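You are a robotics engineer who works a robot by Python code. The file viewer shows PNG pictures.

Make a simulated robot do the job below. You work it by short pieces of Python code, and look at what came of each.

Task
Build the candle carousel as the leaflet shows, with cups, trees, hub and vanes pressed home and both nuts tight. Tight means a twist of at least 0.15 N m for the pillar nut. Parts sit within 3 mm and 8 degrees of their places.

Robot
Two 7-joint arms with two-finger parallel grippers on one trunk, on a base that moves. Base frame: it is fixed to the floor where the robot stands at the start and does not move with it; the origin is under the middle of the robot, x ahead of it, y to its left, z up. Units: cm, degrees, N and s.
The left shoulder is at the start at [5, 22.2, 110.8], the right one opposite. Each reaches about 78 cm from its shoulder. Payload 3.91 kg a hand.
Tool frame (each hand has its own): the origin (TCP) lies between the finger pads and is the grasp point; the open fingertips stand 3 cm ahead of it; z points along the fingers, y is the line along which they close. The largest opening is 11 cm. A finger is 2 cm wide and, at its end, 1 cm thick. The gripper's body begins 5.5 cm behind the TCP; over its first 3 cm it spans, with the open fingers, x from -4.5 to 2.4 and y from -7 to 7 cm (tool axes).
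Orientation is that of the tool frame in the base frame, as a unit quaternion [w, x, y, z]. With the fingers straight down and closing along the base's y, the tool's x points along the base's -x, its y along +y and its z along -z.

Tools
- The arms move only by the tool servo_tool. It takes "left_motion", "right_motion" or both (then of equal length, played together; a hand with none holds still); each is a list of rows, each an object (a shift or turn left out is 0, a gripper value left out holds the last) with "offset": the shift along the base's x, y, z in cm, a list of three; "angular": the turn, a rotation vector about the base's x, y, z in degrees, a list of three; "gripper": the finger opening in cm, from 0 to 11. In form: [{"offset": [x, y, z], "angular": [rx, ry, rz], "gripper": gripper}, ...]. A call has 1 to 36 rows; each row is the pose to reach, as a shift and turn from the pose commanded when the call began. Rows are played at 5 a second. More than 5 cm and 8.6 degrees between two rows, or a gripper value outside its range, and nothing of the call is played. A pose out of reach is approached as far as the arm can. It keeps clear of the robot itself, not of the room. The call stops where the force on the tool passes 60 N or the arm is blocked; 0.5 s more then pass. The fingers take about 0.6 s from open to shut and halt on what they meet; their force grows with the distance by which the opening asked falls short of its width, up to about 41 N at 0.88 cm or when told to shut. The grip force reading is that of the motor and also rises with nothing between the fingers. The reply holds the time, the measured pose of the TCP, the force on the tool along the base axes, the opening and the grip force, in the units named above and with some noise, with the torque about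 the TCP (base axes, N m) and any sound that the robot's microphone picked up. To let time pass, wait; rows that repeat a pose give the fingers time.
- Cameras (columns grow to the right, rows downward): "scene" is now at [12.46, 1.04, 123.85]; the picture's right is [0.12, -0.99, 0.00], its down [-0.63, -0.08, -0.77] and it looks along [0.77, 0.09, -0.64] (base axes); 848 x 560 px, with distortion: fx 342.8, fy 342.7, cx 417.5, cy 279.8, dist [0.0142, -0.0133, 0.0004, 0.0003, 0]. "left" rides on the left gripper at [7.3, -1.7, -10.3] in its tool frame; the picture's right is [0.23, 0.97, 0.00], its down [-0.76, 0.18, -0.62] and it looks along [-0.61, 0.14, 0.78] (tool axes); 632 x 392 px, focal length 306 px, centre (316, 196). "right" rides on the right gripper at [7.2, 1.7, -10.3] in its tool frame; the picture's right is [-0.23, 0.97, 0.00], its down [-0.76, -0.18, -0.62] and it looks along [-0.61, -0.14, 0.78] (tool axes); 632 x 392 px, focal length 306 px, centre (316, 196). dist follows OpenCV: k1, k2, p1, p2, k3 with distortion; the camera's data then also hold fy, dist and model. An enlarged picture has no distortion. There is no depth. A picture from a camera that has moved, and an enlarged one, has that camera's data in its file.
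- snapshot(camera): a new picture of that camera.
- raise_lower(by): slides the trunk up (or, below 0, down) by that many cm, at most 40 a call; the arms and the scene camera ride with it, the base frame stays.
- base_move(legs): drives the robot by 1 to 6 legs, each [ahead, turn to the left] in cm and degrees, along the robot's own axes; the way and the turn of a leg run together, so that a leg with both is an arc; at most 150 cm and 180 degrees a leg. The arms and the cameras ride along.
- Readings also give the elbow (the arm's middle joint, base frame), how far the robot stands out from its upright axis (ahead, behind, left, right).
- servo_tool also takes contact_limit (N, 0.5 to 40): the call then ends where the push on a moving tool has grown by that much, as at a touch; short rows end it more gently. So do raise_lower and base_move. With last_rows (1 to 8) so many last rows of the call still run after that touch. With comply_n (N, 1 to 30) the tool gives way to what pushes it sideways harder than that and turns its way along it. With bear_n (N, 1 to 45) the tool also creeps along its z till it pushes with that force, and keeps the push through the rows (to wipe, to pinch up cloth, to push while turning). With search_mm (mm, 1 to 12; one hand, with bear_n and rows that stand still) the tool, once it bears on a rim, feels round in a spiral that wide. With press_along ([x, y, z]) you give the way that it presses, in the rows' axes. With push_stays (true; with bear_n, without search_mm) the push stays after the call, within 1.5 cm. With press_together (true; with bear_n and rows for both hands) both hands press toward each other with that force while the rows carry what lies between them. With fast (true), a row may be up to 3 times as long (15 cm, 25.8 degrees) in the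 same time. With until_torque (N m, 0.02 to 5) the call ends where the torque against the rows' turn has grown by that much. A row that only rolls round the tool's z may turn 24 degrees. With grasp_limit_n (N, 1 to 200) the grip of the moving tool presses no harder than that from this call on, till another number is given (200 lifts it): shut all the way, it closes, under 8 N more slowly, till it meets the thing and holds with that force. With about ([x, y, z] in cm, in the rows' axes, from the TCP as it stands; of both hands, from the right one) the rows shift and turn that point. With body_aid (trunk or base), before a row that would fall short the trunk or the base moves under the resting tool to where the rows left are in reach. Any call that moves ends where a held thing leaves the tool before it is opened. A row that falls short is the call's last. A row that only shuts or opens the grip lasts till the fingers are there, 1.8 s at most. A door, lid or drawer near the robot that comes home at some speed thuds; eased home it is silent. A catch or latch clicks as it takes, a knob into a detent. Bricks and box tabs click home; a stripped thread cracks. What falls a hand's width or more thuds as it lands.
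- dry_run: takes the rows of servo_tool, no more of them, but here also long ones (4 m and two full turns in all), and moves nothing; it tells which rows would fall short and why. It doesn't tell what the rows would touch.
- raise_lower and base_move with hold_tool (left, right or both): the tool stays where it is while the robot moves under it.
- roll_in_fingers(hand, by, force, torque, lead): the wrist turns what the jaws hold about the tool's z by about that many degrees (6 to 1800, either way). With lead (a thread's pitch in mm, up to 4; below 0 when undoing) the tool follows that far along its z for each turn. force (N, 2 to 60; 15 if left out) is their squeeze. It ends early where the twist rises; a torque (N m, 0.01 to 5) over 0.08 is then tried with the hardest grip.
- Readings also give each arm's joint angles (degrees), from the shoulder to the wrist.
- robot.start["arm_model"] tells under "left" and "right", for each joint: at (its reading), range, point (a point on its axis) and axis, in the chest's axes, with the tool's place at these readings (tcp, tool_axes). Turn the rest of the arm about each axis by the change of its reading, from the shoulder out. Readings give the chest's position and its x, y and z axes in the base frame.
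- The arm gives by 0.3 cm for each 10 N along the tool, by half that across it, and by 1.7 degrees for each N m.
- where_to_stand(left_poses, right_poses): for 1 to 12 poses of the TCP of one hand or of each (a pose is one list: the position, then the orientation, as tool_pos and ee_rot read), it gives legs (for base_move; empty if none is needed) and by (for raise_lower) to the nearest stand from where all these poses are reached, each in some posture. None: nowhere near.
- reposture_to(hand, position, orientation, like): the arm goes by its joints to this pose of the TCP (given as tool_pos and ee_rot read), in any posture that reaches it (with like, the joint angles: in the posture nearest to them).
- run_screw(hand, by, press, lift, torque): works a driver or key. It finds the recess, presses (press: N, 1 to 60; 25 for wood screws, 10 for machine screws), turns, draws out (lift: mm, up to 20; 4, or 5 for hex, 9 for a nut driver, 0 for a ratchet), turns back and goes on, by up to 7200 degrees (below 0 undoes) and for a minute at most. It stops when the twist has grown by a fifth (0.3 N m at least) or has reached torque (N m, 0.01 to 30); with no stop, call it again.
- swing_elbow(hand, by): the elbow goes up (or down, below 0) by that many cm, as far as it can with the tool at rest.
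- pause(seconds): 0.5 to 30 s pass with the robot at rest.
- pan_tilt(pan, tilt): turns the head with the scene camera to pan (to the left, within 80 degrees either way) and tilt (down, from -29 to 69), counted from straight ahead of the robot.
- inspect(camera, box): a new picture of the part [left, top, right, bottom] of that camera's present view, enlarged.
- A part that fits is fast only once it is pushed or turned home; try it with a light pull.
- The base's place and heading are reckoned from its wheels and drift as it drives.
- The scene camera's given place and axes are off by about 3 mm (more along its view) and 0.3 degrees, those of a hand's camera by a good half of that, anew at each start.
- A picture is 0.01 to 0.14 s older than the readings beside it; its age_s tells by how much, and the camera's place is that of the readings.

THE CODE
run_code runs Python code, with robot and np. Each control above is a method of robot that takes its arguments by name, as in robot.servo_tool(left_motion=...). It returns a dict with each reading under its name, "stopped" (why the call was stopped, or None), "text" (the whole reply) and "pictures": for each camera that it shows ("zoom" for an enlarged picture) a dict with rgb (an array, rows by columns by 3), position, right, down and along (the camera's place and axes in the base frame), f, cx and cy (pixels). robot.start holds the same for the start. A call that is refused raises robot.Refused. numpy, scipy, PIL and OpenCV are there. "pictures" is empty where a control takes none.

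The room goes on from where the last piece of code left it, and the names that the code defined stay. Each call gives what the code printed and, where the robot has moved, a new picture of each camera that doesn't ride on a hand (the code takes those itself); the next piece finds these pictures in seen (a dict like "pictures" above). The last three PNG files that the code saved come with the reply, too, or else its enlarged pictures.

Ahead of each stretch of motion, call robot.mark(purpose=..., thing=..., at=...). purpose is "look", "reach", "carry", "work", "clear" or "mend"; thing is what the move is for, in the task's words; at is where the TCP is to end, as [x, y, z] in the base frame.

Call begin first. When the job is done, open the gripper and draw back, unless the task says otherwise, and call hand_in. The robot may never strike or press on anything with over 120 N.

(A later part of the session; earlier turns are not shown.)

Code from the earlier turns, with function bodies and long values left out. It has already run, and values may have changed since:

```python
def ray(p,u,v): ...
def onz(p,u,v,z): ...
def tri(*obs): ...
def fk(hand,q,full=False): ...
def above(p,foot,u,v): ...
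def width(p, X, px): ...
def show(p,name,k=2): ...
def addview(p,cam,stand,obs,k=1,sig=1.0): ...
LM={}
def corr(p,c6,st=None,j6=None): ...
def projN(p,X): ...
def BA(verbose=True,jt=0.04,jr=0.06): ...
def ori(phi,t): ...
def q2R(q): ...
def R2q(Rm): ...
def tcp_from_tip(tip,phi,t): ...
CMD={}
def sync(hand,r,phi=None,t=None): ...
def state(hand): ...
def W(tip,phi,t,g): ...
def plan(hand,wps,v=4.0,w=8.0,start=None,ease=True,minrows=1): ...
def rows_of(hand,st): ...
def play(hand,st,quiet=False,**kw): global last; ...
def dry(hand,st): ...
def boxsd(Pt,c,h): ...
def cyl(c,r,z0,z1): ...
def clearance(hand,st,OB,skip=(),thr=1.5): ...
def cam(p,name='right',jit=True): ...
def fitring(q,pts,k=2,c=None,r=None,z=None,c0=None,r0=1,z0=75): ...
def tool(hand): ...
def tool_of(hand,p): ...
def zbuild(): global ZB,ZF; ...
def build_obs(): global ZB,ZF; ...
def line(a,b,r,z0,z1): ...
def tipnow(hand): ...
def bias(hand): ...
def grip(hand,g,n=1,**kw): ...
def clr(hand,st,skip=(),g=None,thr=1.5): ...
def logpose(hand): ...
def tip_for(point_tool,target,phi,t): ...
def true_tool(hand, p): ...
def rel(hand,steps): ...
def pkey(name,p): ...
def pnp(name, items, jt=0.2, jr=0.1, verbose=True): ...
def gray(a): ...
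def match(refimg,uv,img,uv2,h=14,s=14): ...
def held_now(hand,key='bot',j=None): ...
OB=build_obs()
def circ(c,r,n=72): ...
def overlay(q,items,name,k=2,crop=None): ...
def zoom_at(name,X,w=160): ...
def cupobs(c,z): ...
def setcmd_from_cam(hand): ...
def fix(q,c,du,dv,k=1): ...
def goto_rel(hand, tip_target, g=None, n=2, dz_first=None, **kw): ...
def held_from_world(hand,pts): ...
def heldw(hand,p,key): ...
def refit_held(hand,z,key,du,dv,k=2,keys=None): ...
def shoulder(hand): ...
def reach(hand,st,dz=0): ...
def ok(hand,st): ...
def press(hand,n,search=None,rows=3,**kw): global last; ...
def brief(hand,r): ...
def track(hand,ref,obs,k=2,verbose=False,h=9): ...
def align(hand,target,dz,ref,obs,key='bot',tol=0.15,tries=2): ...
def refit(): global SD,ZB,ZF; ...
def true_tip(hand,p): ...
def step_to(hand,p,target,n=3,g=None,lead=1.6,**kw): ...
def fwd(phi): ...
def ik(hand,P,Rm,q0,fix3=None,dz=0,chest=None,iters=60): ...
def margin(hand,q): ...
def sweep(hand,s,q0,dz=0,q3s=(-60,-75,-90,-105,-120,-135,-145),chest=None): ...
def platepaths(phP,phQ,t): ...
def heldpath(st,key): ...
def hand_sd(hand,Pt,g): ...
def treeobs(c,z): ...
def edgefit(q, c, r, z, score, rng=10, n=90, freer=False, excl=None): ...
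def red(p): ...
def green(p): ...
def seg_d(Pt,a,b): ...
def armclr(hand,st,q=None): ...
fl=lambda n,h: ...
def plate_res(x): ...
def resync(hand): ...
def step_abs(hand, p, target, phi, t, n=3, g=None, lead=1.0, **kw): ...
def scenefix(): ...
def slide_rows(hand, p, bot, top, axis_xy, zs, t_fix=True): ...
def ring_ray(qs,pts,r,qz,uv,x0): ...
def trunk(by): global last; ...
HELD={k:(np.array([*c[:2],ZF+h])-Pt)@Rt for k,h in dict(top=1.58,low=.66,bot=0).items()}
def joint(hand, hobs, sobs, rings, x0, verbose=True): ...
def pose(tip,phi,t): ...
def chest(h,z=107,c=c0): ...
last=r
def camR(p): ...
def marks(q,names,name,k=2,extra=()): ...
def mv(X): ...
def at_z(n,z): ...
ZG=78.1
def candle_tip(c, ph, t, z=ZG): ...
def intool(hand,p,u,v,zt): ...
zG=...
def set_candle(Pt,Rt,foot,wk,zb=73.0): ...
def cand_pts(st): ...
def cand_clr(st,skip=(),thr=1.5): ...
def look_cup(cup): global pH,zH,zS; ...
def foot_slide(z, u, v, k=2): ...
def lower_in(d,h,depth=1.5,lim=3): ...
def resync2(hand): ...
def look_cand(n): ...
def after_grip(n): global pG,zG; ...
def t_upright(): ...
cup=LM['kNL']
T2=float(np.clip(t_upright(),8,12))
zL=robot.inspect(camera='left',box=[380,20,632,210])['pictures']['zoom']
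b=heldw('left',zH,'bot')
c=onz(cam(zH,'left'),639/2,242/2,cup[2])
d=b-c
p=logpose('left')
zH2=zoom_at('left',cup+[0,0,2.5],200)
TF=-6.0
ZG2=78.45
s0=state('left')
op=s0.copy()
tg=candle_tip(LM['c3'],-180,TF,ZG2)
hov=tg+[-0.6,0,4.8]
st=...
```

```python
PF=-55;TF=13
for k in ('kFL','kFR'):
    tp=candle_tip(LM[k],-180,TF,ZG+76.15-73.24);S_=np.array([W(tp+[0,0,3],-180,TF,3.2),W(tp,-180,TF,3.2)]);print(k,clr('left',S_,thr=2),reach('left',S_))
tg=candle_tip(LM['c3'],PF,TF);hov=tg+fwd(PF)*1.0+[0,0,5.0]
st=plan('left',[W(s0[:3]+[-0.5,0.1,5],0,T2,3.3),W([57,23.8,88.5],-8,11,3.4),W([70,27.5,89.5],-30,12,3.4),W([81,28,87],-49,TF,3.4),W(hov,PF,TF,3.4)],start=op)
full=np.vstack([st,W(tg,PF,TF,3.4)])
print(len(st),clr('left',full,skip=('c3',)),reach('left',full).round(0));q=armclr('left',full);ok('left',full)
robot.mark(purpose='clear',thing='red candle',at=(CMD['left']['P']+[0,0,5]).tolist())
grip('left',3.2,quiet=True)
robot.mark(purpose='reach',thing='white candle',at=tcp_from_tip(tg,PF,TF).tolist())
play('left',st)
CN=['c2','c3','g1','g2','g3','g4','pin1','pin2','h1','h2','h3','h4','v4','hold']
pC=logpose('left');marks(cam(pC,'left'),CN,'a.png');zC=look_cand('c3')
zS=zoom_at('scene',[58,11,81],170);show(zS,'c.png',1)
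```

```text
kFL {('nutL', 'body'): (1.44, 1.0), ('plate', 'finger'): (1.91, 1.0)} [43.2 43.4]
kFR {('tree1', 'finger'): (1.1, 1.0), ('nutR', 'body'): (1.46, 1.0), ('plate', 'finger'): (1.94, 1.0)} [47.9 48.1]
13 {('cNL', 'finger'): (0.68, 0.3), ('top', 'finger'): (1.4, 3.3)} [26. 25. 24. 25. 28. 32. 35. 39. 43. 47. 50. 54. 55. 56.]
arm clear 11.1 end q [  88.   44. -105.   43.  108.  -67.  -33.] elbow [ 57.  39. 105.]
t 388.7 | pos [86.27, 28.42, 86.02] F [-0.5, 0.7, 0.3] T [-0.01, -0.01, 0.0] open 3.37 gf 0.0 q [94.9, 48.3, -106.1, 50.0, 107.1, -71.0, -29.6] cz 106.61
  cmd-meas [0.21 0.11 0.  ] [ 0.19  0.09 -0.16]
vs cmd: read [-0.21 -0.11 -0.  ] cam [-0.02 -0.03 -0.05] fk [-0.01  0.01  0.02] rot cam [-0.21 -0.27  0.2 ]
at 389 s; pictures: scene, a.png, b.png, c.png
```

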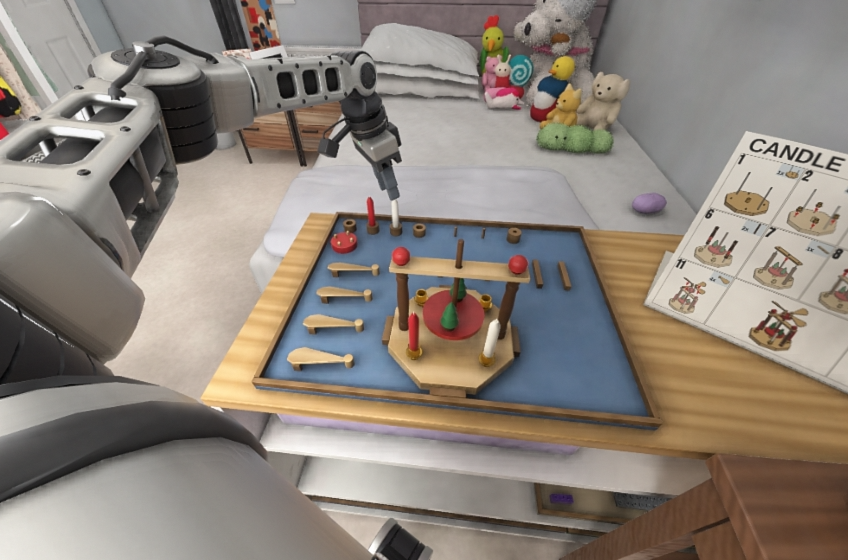

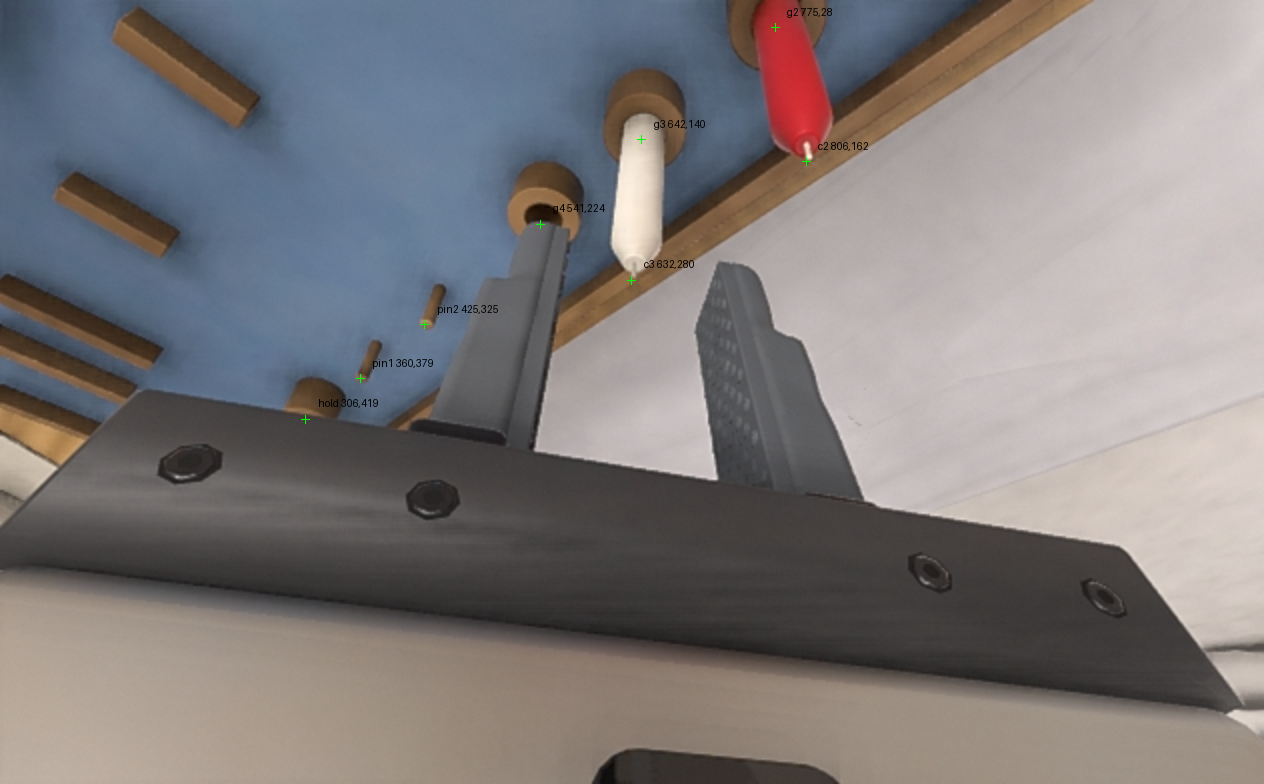

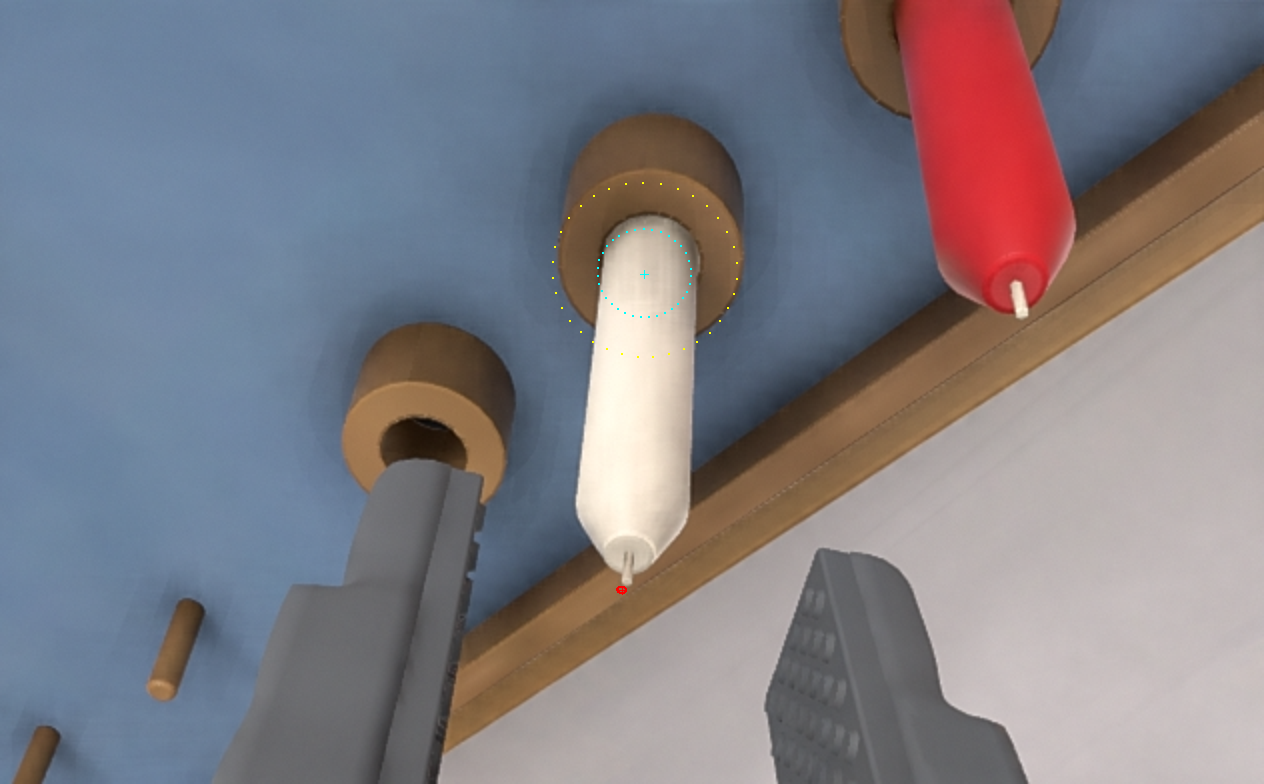

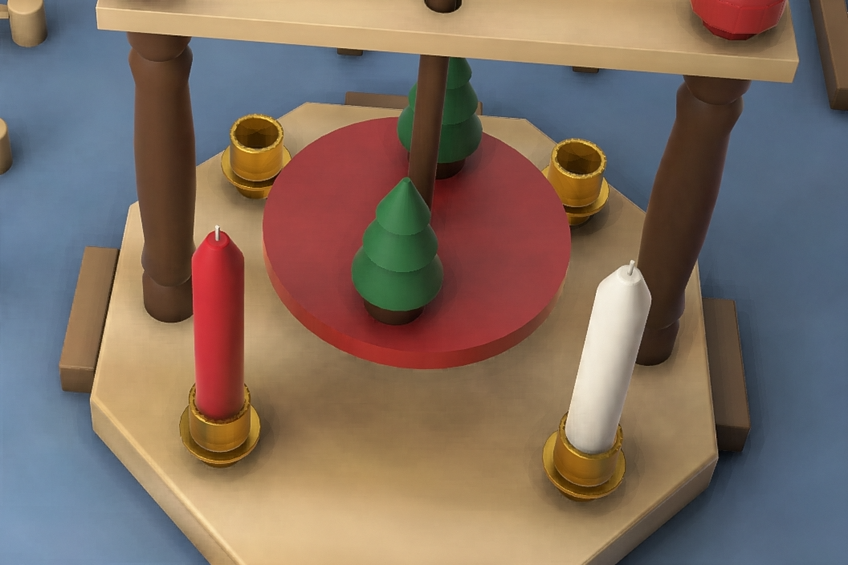

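```python
pnp('left',[(zC,dict(c3=(627,582),c2=(1022,314),g3=(651,261),g4=(424,447),pin2=(161,690)),2),(pC,dict(pin1=(363,376)),2)])
c=onz(cam(zC,'left'),627/2,582/2,81.85);g=onz(cam(zC,'left'),651/2,261/2,74.8);print(c-LM['c3'],g-LM['g3'])
tg=candle_tip((c+g)/2,PF,TF)-fwd(PF)*0.12
step_abs('left',zC,tg,PF,TF,n=3,g=3.0,lead=1.2,contact_limit=5)
if not last['stopped']:
    grip('left',0,grasp_limit_n=15);after_grip('c3')
```

```text
pnp left [ 0.03 -0.03  0.03 -0.23 -0.06 -0.11] rms px 1.85 n 6 max 5.03
[-0.   -0.    0.01] [-0.06  0.05  0.  ]
t 391.1 | pos [87.05, 27.71, 81.0] F [0.2, -0.7, -0.2] T [0.0, 0.0, 0.03] open 3.0 gf 0.0 q [87.6, 44.4, -104.1, 43.7, 107.6, -66.6, -32.4] cz 106.61
  cmd-meas [0.1  0.09 0.01] [ 0.19  0.09 -0.16]
t 392.9 | pos [87.04, 27.73, 81.0] F [-0.1, -0.4, -0.2] T [0.02, -0.03, 0.02] open 1.31 gf 12.4 q [87.6, 44.4, -104.1, 43.8, 107.6, -66.6, -32.4] cz 106.61
  cmd-meas [0.11 0.07 0.01] [ 0.19  0.09 -0.16]
vs cmd: read [-0.11 -0.07 -0.01] cam [ 0.07  0.01 -0.03] fk [-0.03 -0.08 -0.03] rot cam [-0.23 -0.14  0.22]
at 393 s; pictures: scene, a.png, b.png
```

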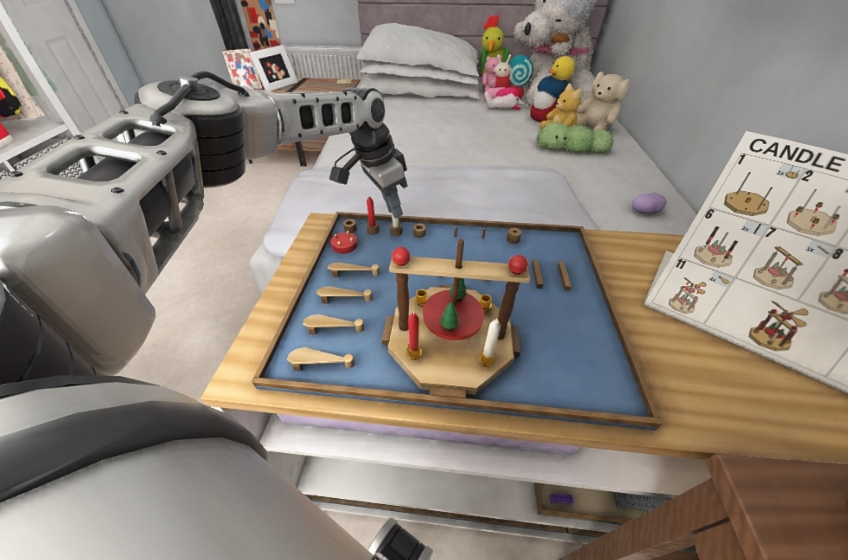

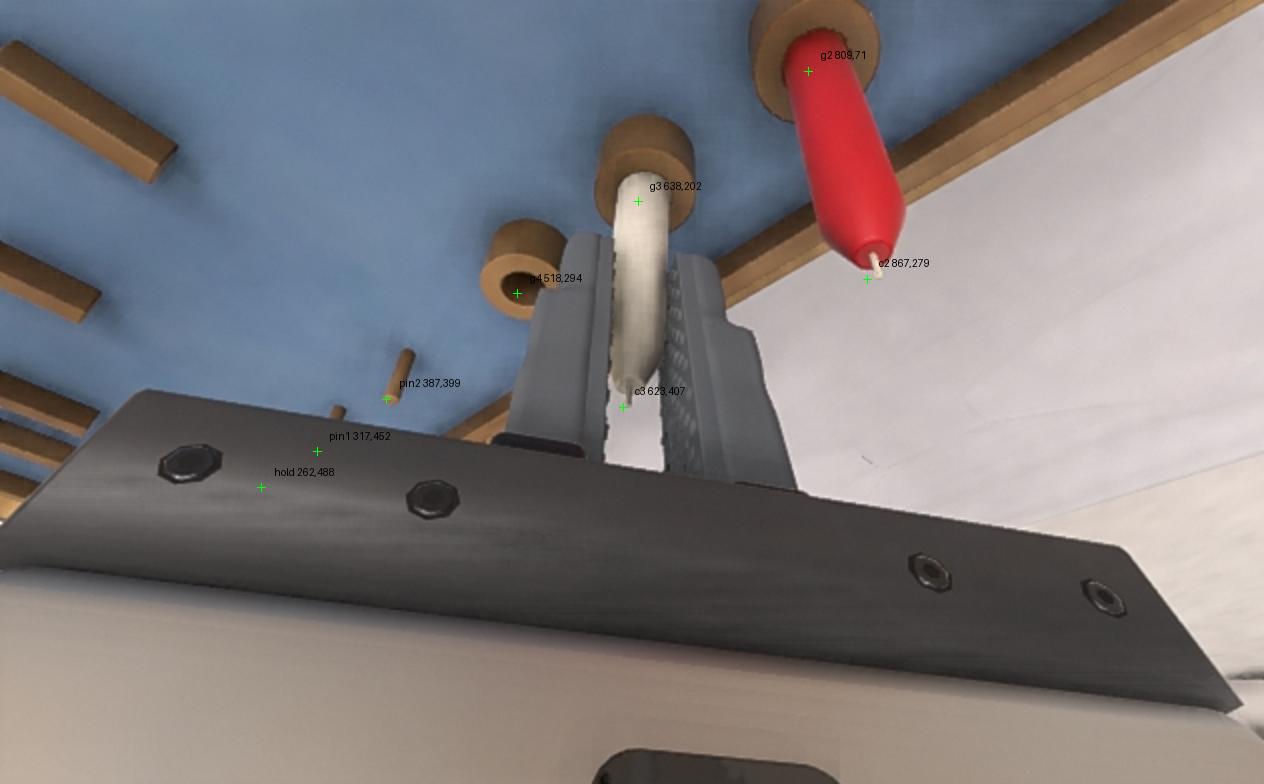

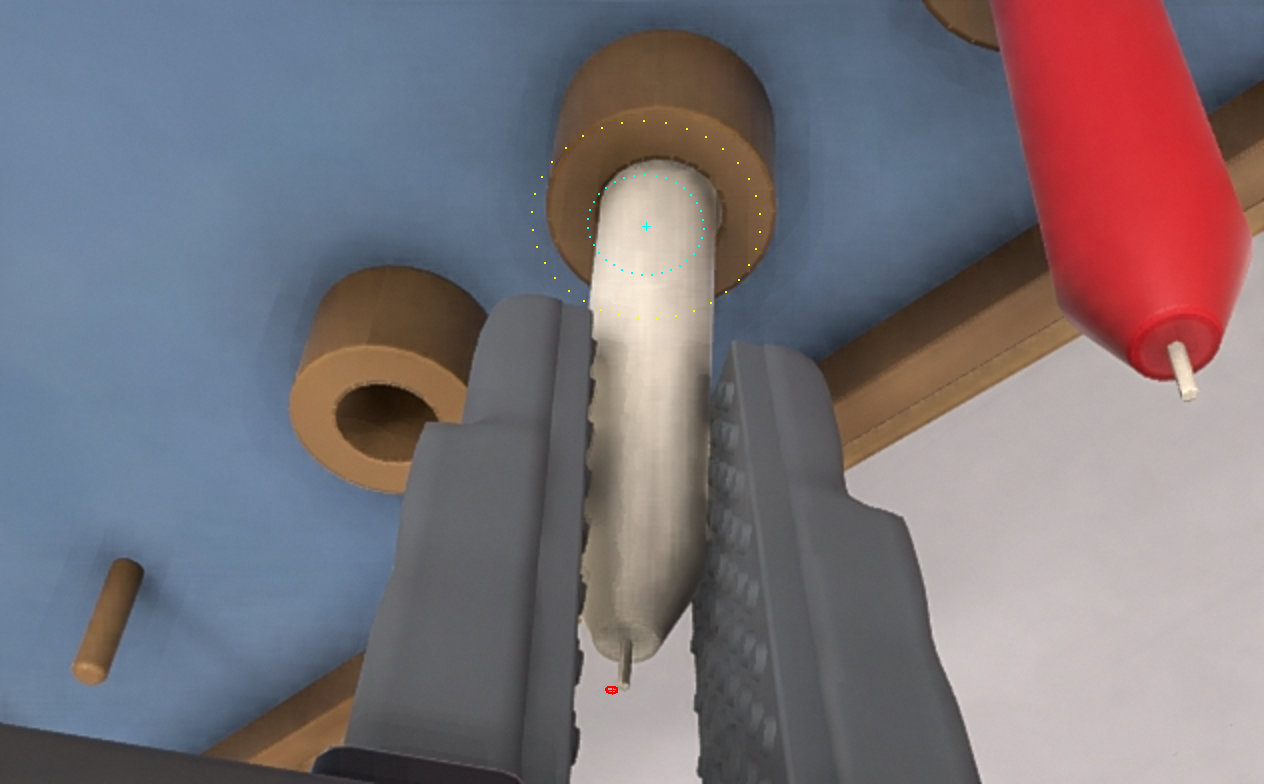

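```python
for i in '1234': LM['g'+i]=np.array([*LM['c'+i][:2],74.62])
pnp('left',[(zG,dict(c2=(1189,393),g3=(661,211),g4=(386,423),pin2=(90,672)),2)])
q=cam(zG,'left');Pt,Rt=true_tool('left',zG)
wk=onz(q,624/2,686/2,81.85);g=onz(q,661/2,211/2,74.62);print(wk-LM['c3'],g-LM['g3'],Pt+3*Rt[:,2])
set_candle(Pt,Rt,g,wk,zb=73.24);OB.pop('c3');print('t upright',t_upright())
def to_far(cup,wps):
    global T2
    T2=float(np.clip(t_upright(),TF-2,TF+2))
    tipT=tip_for(HELD['bot'],cup+[0,0,1.3],-180,T2)
    lift=rel('left',[[0,0,1.0],[0,0,3.0]]);s0=state('left')
    st=np.vstack([lift,plan('left',[W(s0[:3]+[-1.2,-0.6,5.5],PF-8,TF,0)]+wps+[W(tipT+[0.8,0.3,2.2],-175,T2,0),W(tipT,-180,T2,0)],start=lift[-1],w=8.3)])
    print(len(st),clr('left',st,g=1.4),cand_clr(st),reach('left',st).max());armclr('left',st);ok('left',np.vstack([st,st[-1]-[0,0,3,0,0,0]]))
    return st,tipT
cup=LM['kFL']
st,tipT=to_far(cup,[W([77,22,87],-120,TF,0)])
robot.mark(purpose='carry',thing='white candle',at=tcp_from_tip(tipT-[0,0,2.5],-180,T2).tolist())
play('left',st)
look_cup(cup)
```

```text
pnp left [-0.01 -0.15 -0.01 -0.01 -0.02 -0.22] rms px 0.6 n 4 max 0.96
[-0.05 -0.03  0.01] [-0.01  0.02  0.  ] [87.64 27.11 78.05]
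{'bot': array([1.53, 0.04, 7.58]), 'wick': array([-0.48, -0.04, -0.79]), 'top': array([-0.09, -0.03,  0.81])} lean deg [-0.25 -0.45]
t upright 13.470033606541197
19 {} {'c3hold': (-0.49, 0.25), 'cupB': (0.52, 18.0)} 55.8
arm clear 11.1 end q [  95.   52. -101.   93.  105.  -89. -114.] elbow [ 56.  42. 108.]
t 397.2 | pos [66.26, 17.44, 86.29] F [0.6, 0.5, -0.7] T [0.0, 0.02, -0.01] open 1.31 gf 11.8 q [92.7, 51.9, -98.1, 92.9, 103.9, -89.4, -113.4] cz 107.02
  cmd-meas [0.06 0.15 0.09] [-0.11 -0.33 -0.15]
vs cmd: read [-0.06 -0.15 -0.09] cam [-0.15  0.02 -0.07] fk [-0.06 -0.01 -0.16] rot cam [0.13 0.34 0.24]
at 397 s; pictures: scene, a.png, b.png, c.png
```

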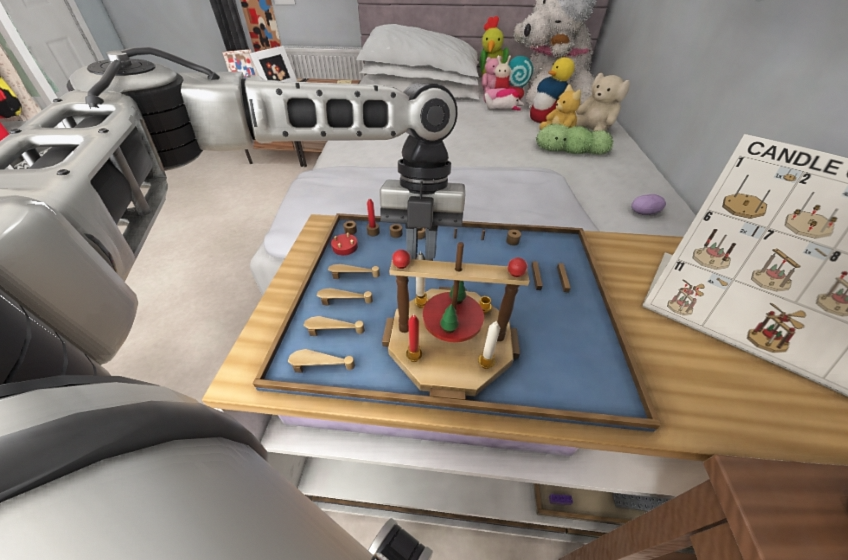

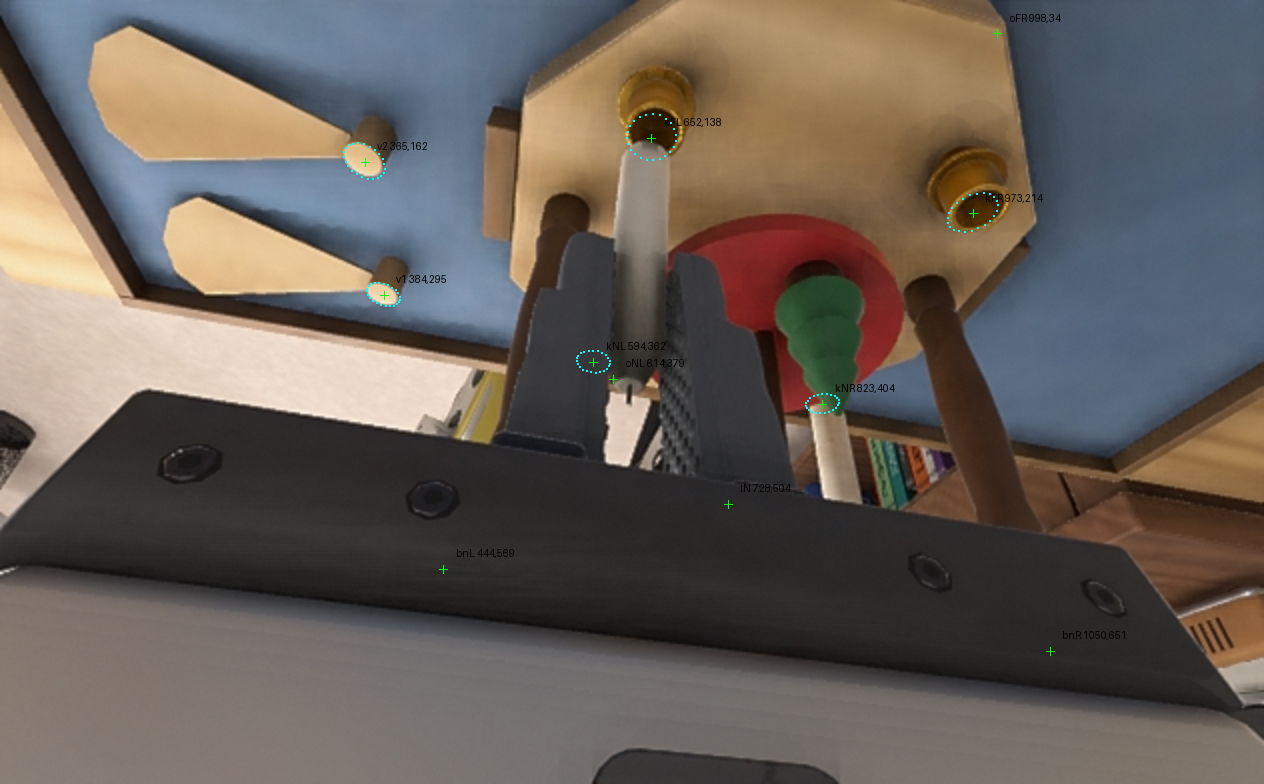

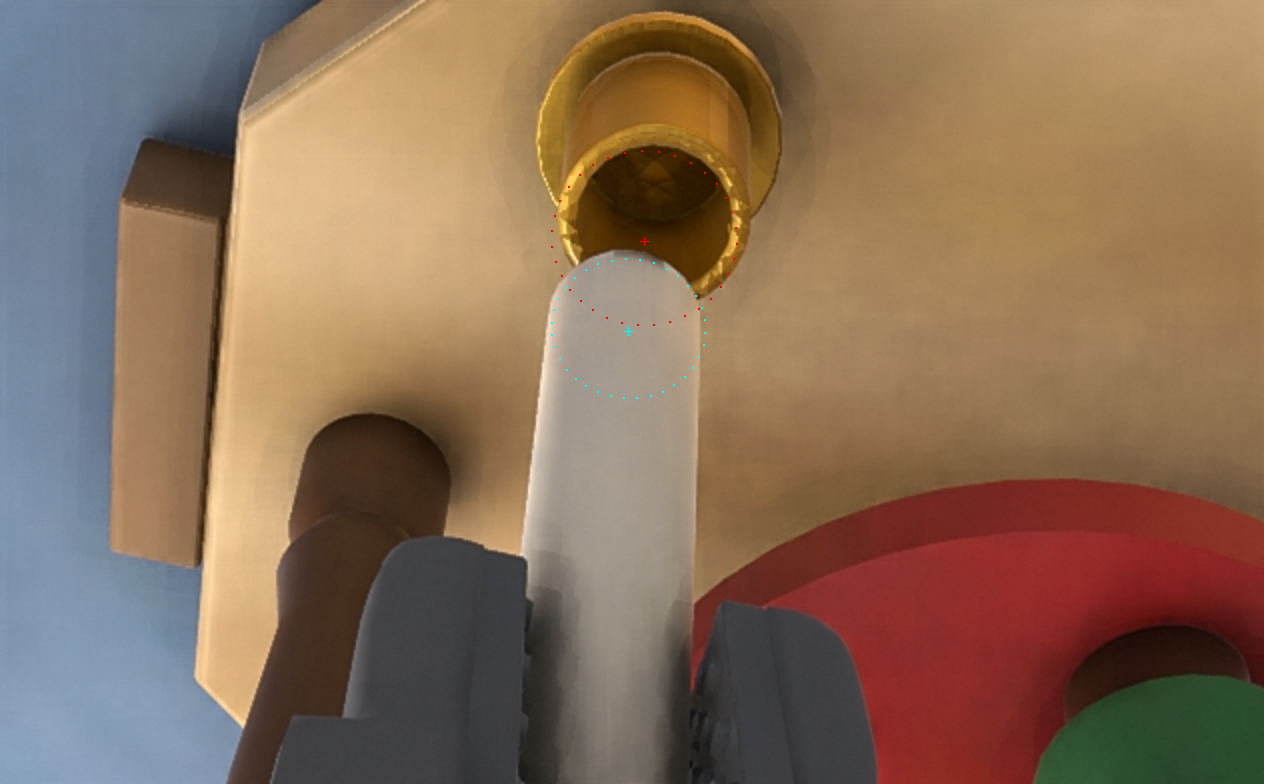

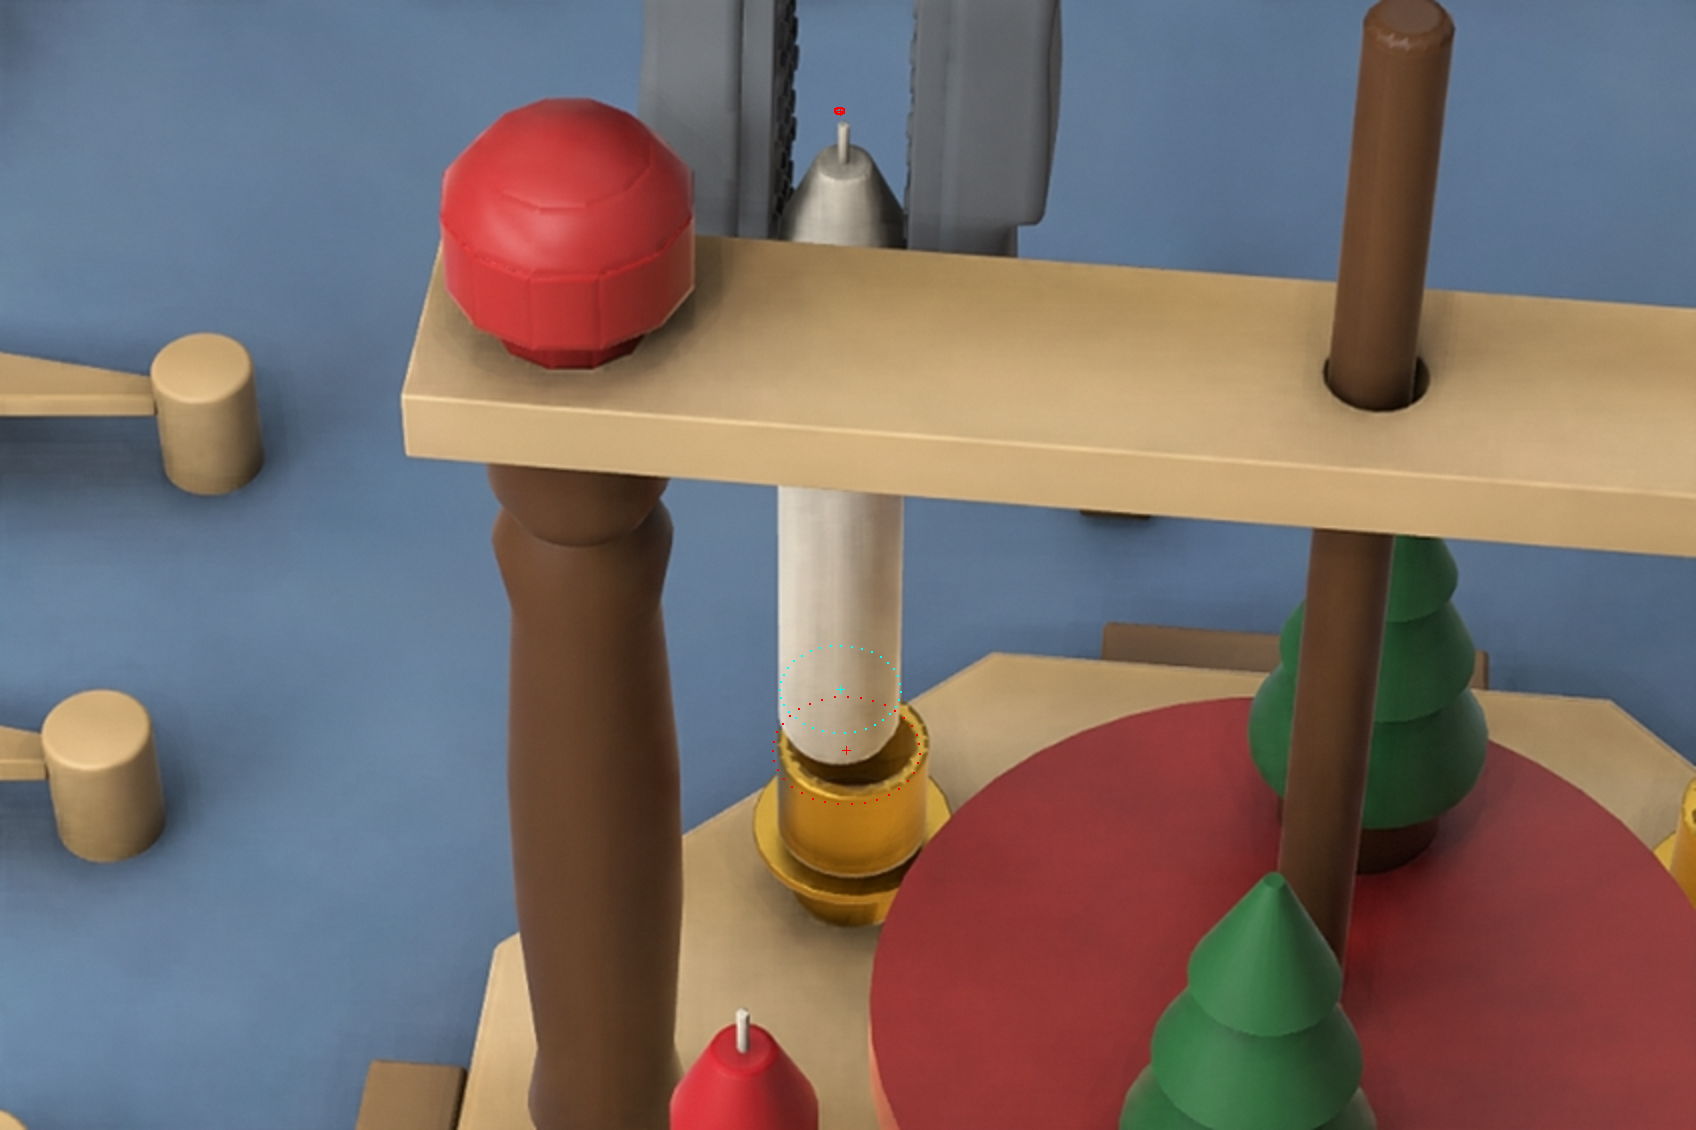

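```python
def rel_tri(zH,hc,hf,zS,sc,sf,cup):
    # shifts each camera so that it sees the cup where it is known to be, then triangulates the foot
    qs_=[]
    for z,nm,uv in ((zH,'left',hc),(zS,'scene',sc)):
        q=dict(cam(z,nm));o,d=ray(q,uv[0]/2,uv[1]/2);foot=o+d*((cup-o)@d);q['position']=o+(cup-foot);qs_.append(q);print(nm,'shift',cup-foot)
    X,e=tri((qs_[0],hf[0]/2,hf[1]/2),(qs_[1],sf[0]/2,sf[1]/2));print('foot-cup',X-cup,e);return X-cup,qs_
d,qq=rel_tri(zH,(654,216),(626,322),zS,(854,744),(840,721),cup)
wuv=projN(cam(zH,'left'),heldw('left',zH,'wick'));w,e=tri((qq[0],*wuv),(qq[1],843/2,126/2));print('wick',w-cup,e,'lean',np.degrees((w-cup-d)[:2]/8.6),np.linalg.norm(w-cup-d))
overlay(qq[0],[(cup,0.88,'red'),(cup+d,0.68,'cyan')],'b.png');overlay(qq[1],[(cup,0.88,'red'),(cup+d,0.68,'cyan')],'c.png',crop=(600,550,1100,950))
```

```text
left shift [-0.21  0.02  0.11]
scene shift [-0.07  0.07 -0.05]
foot-cup [-0.55  0.06  0.96] [0.01, 0.01]
wick [-0.51  0.08  9.84] [0.0, 0.0] lean [0.31 0.14] 8.882523572053291
at 397 s; pictures: b.png, c.png
```

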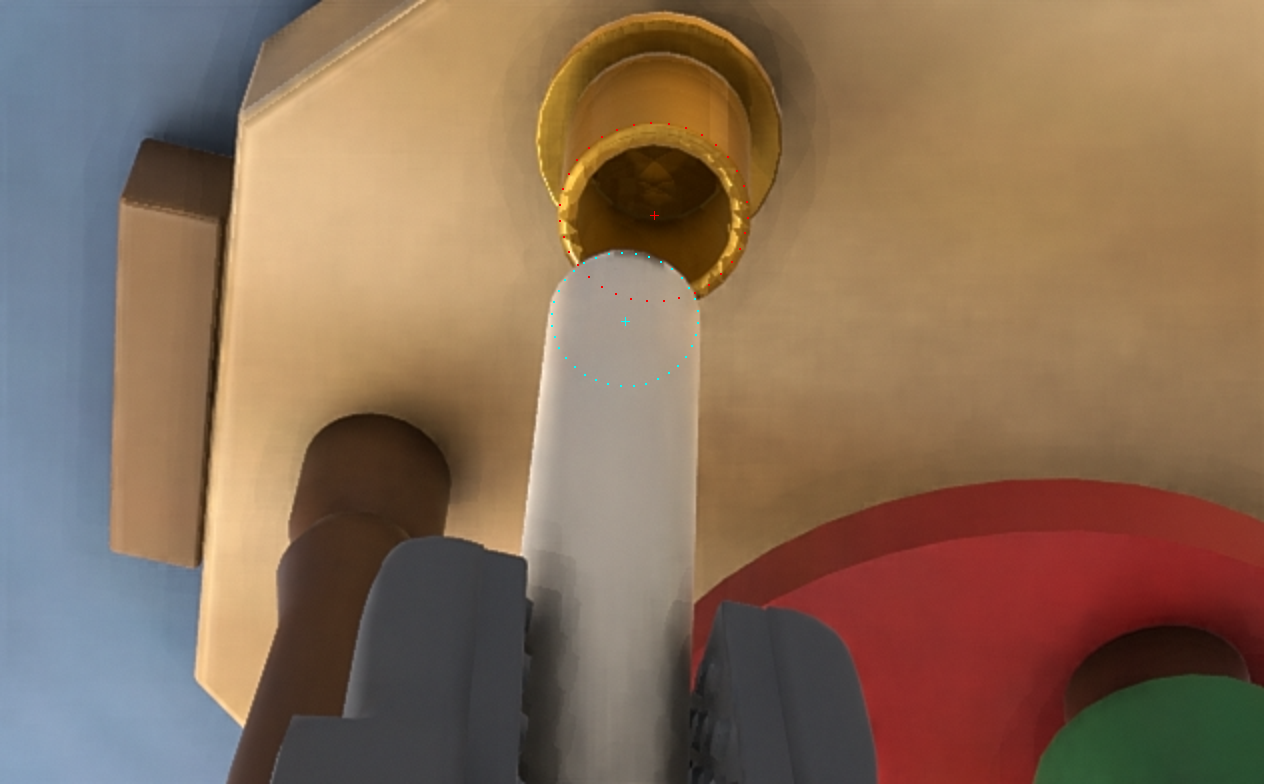

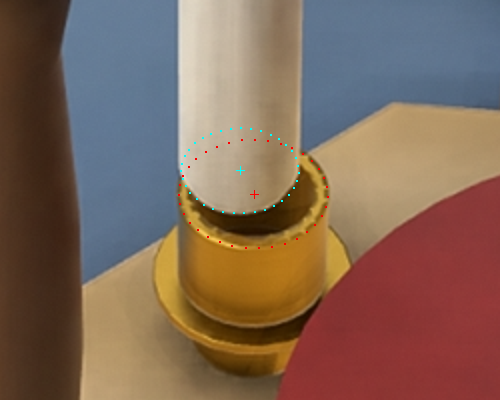

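```python
Pt,Rt=true_tool('left',zH)
def lower_in(d,h,depth=1.5,lim=3.5):
    zs=[h*0.3,h-0.3,h+0.1]+list(np.arange(h+0.55,h+depth-0.1,0.45))+[h+depth]
    st=rel('left',[[d[0],d[1],-z] for z in zs]);z0=last['left_tool_pos'][2]
    play('left',st,contact_limit=lim)
    p=logpose('left');print('went below rim by',z0-last['left_tool_pos'][2]-h)
    return p
p=lower_in(-d[:2],d[2])
zH2=zoom_at('left',cup+[0,0,2.5],200);show(zH2,'b.png',2)
zS2=zoom_at('scene',cup+[0,0,3],120);show(zS2,'c.png',1)
```

```text
t 399.3 | pos [66.88, 17.57, 84.04] F [-0.5, 0.6, 0.1] T [0.0, 0.0, -0.02] open 1.31 gf 12.5 q [92.7, 50.8, -101.3, 91.1, 104.1, -86.6, -114.8] cz 106.49
  >> ["stopped in row 6 (left hand): the force on the tool changed by as much as was asked; the commanded pose now lies on the row's line, as far along as the tool got"]
vs cmd: read [0. 0. 0.] cam [-0.06 -0.07  0.05] fk [-0.05  0.02 -0.01] rot cam [-0.    0.08 -0.07]
went below rim by 1.2924263306202874
at 399 s; pictures: scene, b.png, c.png
```

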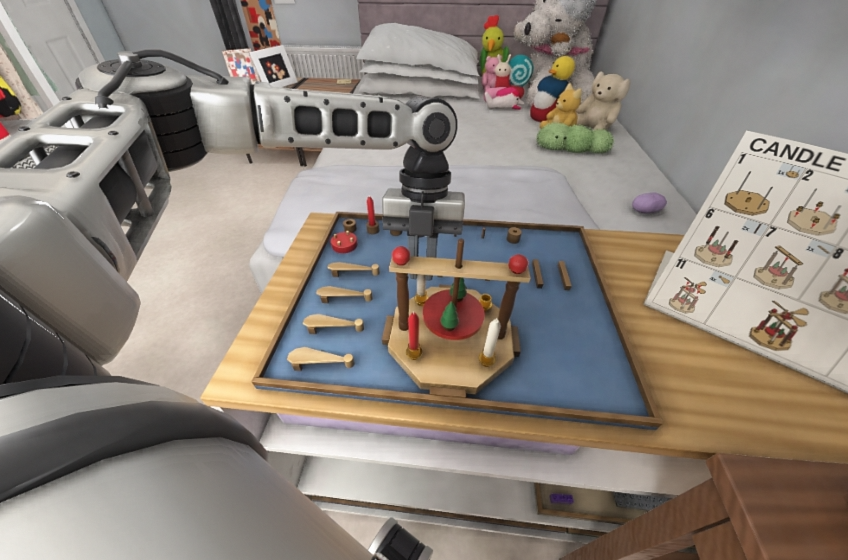

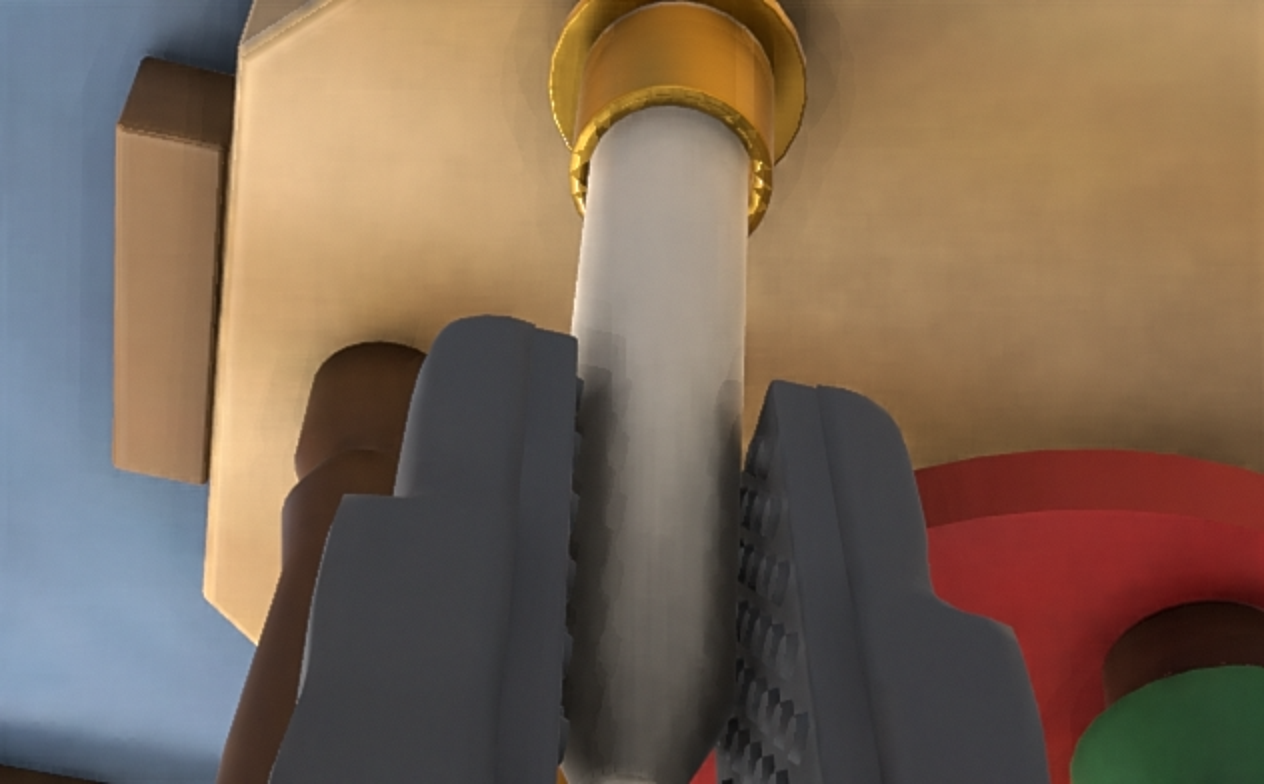

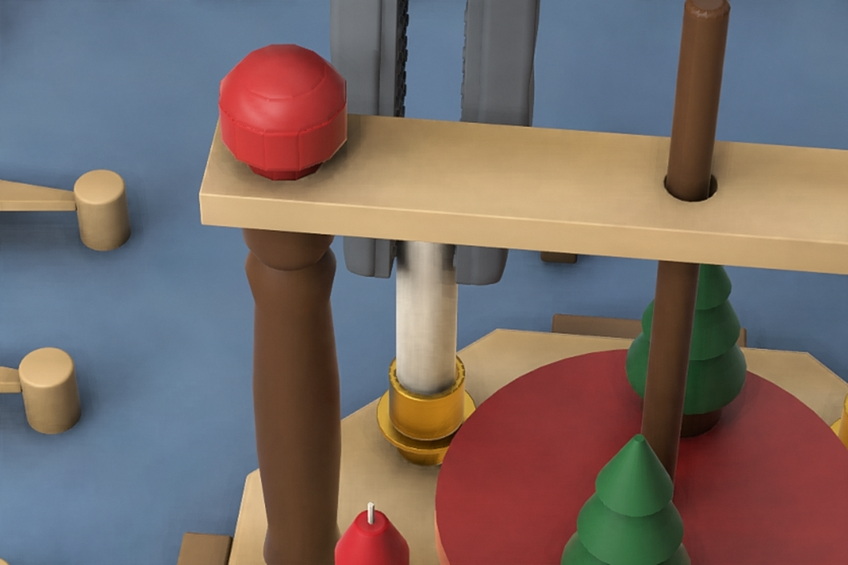

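```python
resync2('left');OB['cFL']=cyl(cup,0.7,76,84.5)
s0=state('left');op=s0.copy();op[5]=3.2
PF=-60
tg=candle_tip(LM['c2'],PF,TF);hov=tg+fwd(PF)*1.0+[0,0,5.0]
st=plan('left',[W(s0[:3]+[2.2,0.2,3.5],-180,T2,3.3),W([73,21,87.5],-152,TF,3.4),W([82,30,87],-85,TF,3.4),W(hov,PF,TF,3.4)],start=op,w=8.3)
full=np.vstack([st,W(tg,PF,TF,3.4)])
print(len(st),clr('left',full,skip=('c2',)),reach('left',full).round(0));q=armclr('left',full);ok('left',full)
robot.mark(purpose='clear',thing='white candle',at=(CMD['left']['P']+[2.2,0,3.5]).tolist())
grip('left',3.2,quiet=True)
robot.mark(purpose='reach',thing='red candle',at=tcp_from_tip(tg,PF,TF).tolist())
play('left',st)
pC=logpose('left');marks(cam(pC,'left'),CN,'a.png');zC=look_cand('c2')
```

```text
17 {('cFL', 'finger'): (0.89, 0.0)} [45. 47. 48. 48. 48. 49. 50. 50. 50. 51. 51. 52. 52. 53. 54. 55. 55. 56.]
arm clear 12.0 end q [  87.   49. -103.   42.  109.  -69.  -44.] elbow [ 56.  41. 105.]
t 404.3 | pos [85.93, 33.77, 85.96] F [1.1, -0.3, -0.8] T [0.03, 0.01, -0.01] open 3.59 gf 0.0 q [93.9, 52.7, -103.4, 47.0, 107.6, -74.3, -42.5] cz 106.26
  cmd-meas [0.14 0.02 0.06] [0.06 0.09 0.51]
vs cmd: read [-0.14 -0.02 -0.06] cam [-0.04  0.01 -0.01] fk [ 0.05 -0.03 -0.06] rot cam [-0.1  -0.06 -0.4 ]
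at 404 s; pictures: scene, a.png, b.png
```

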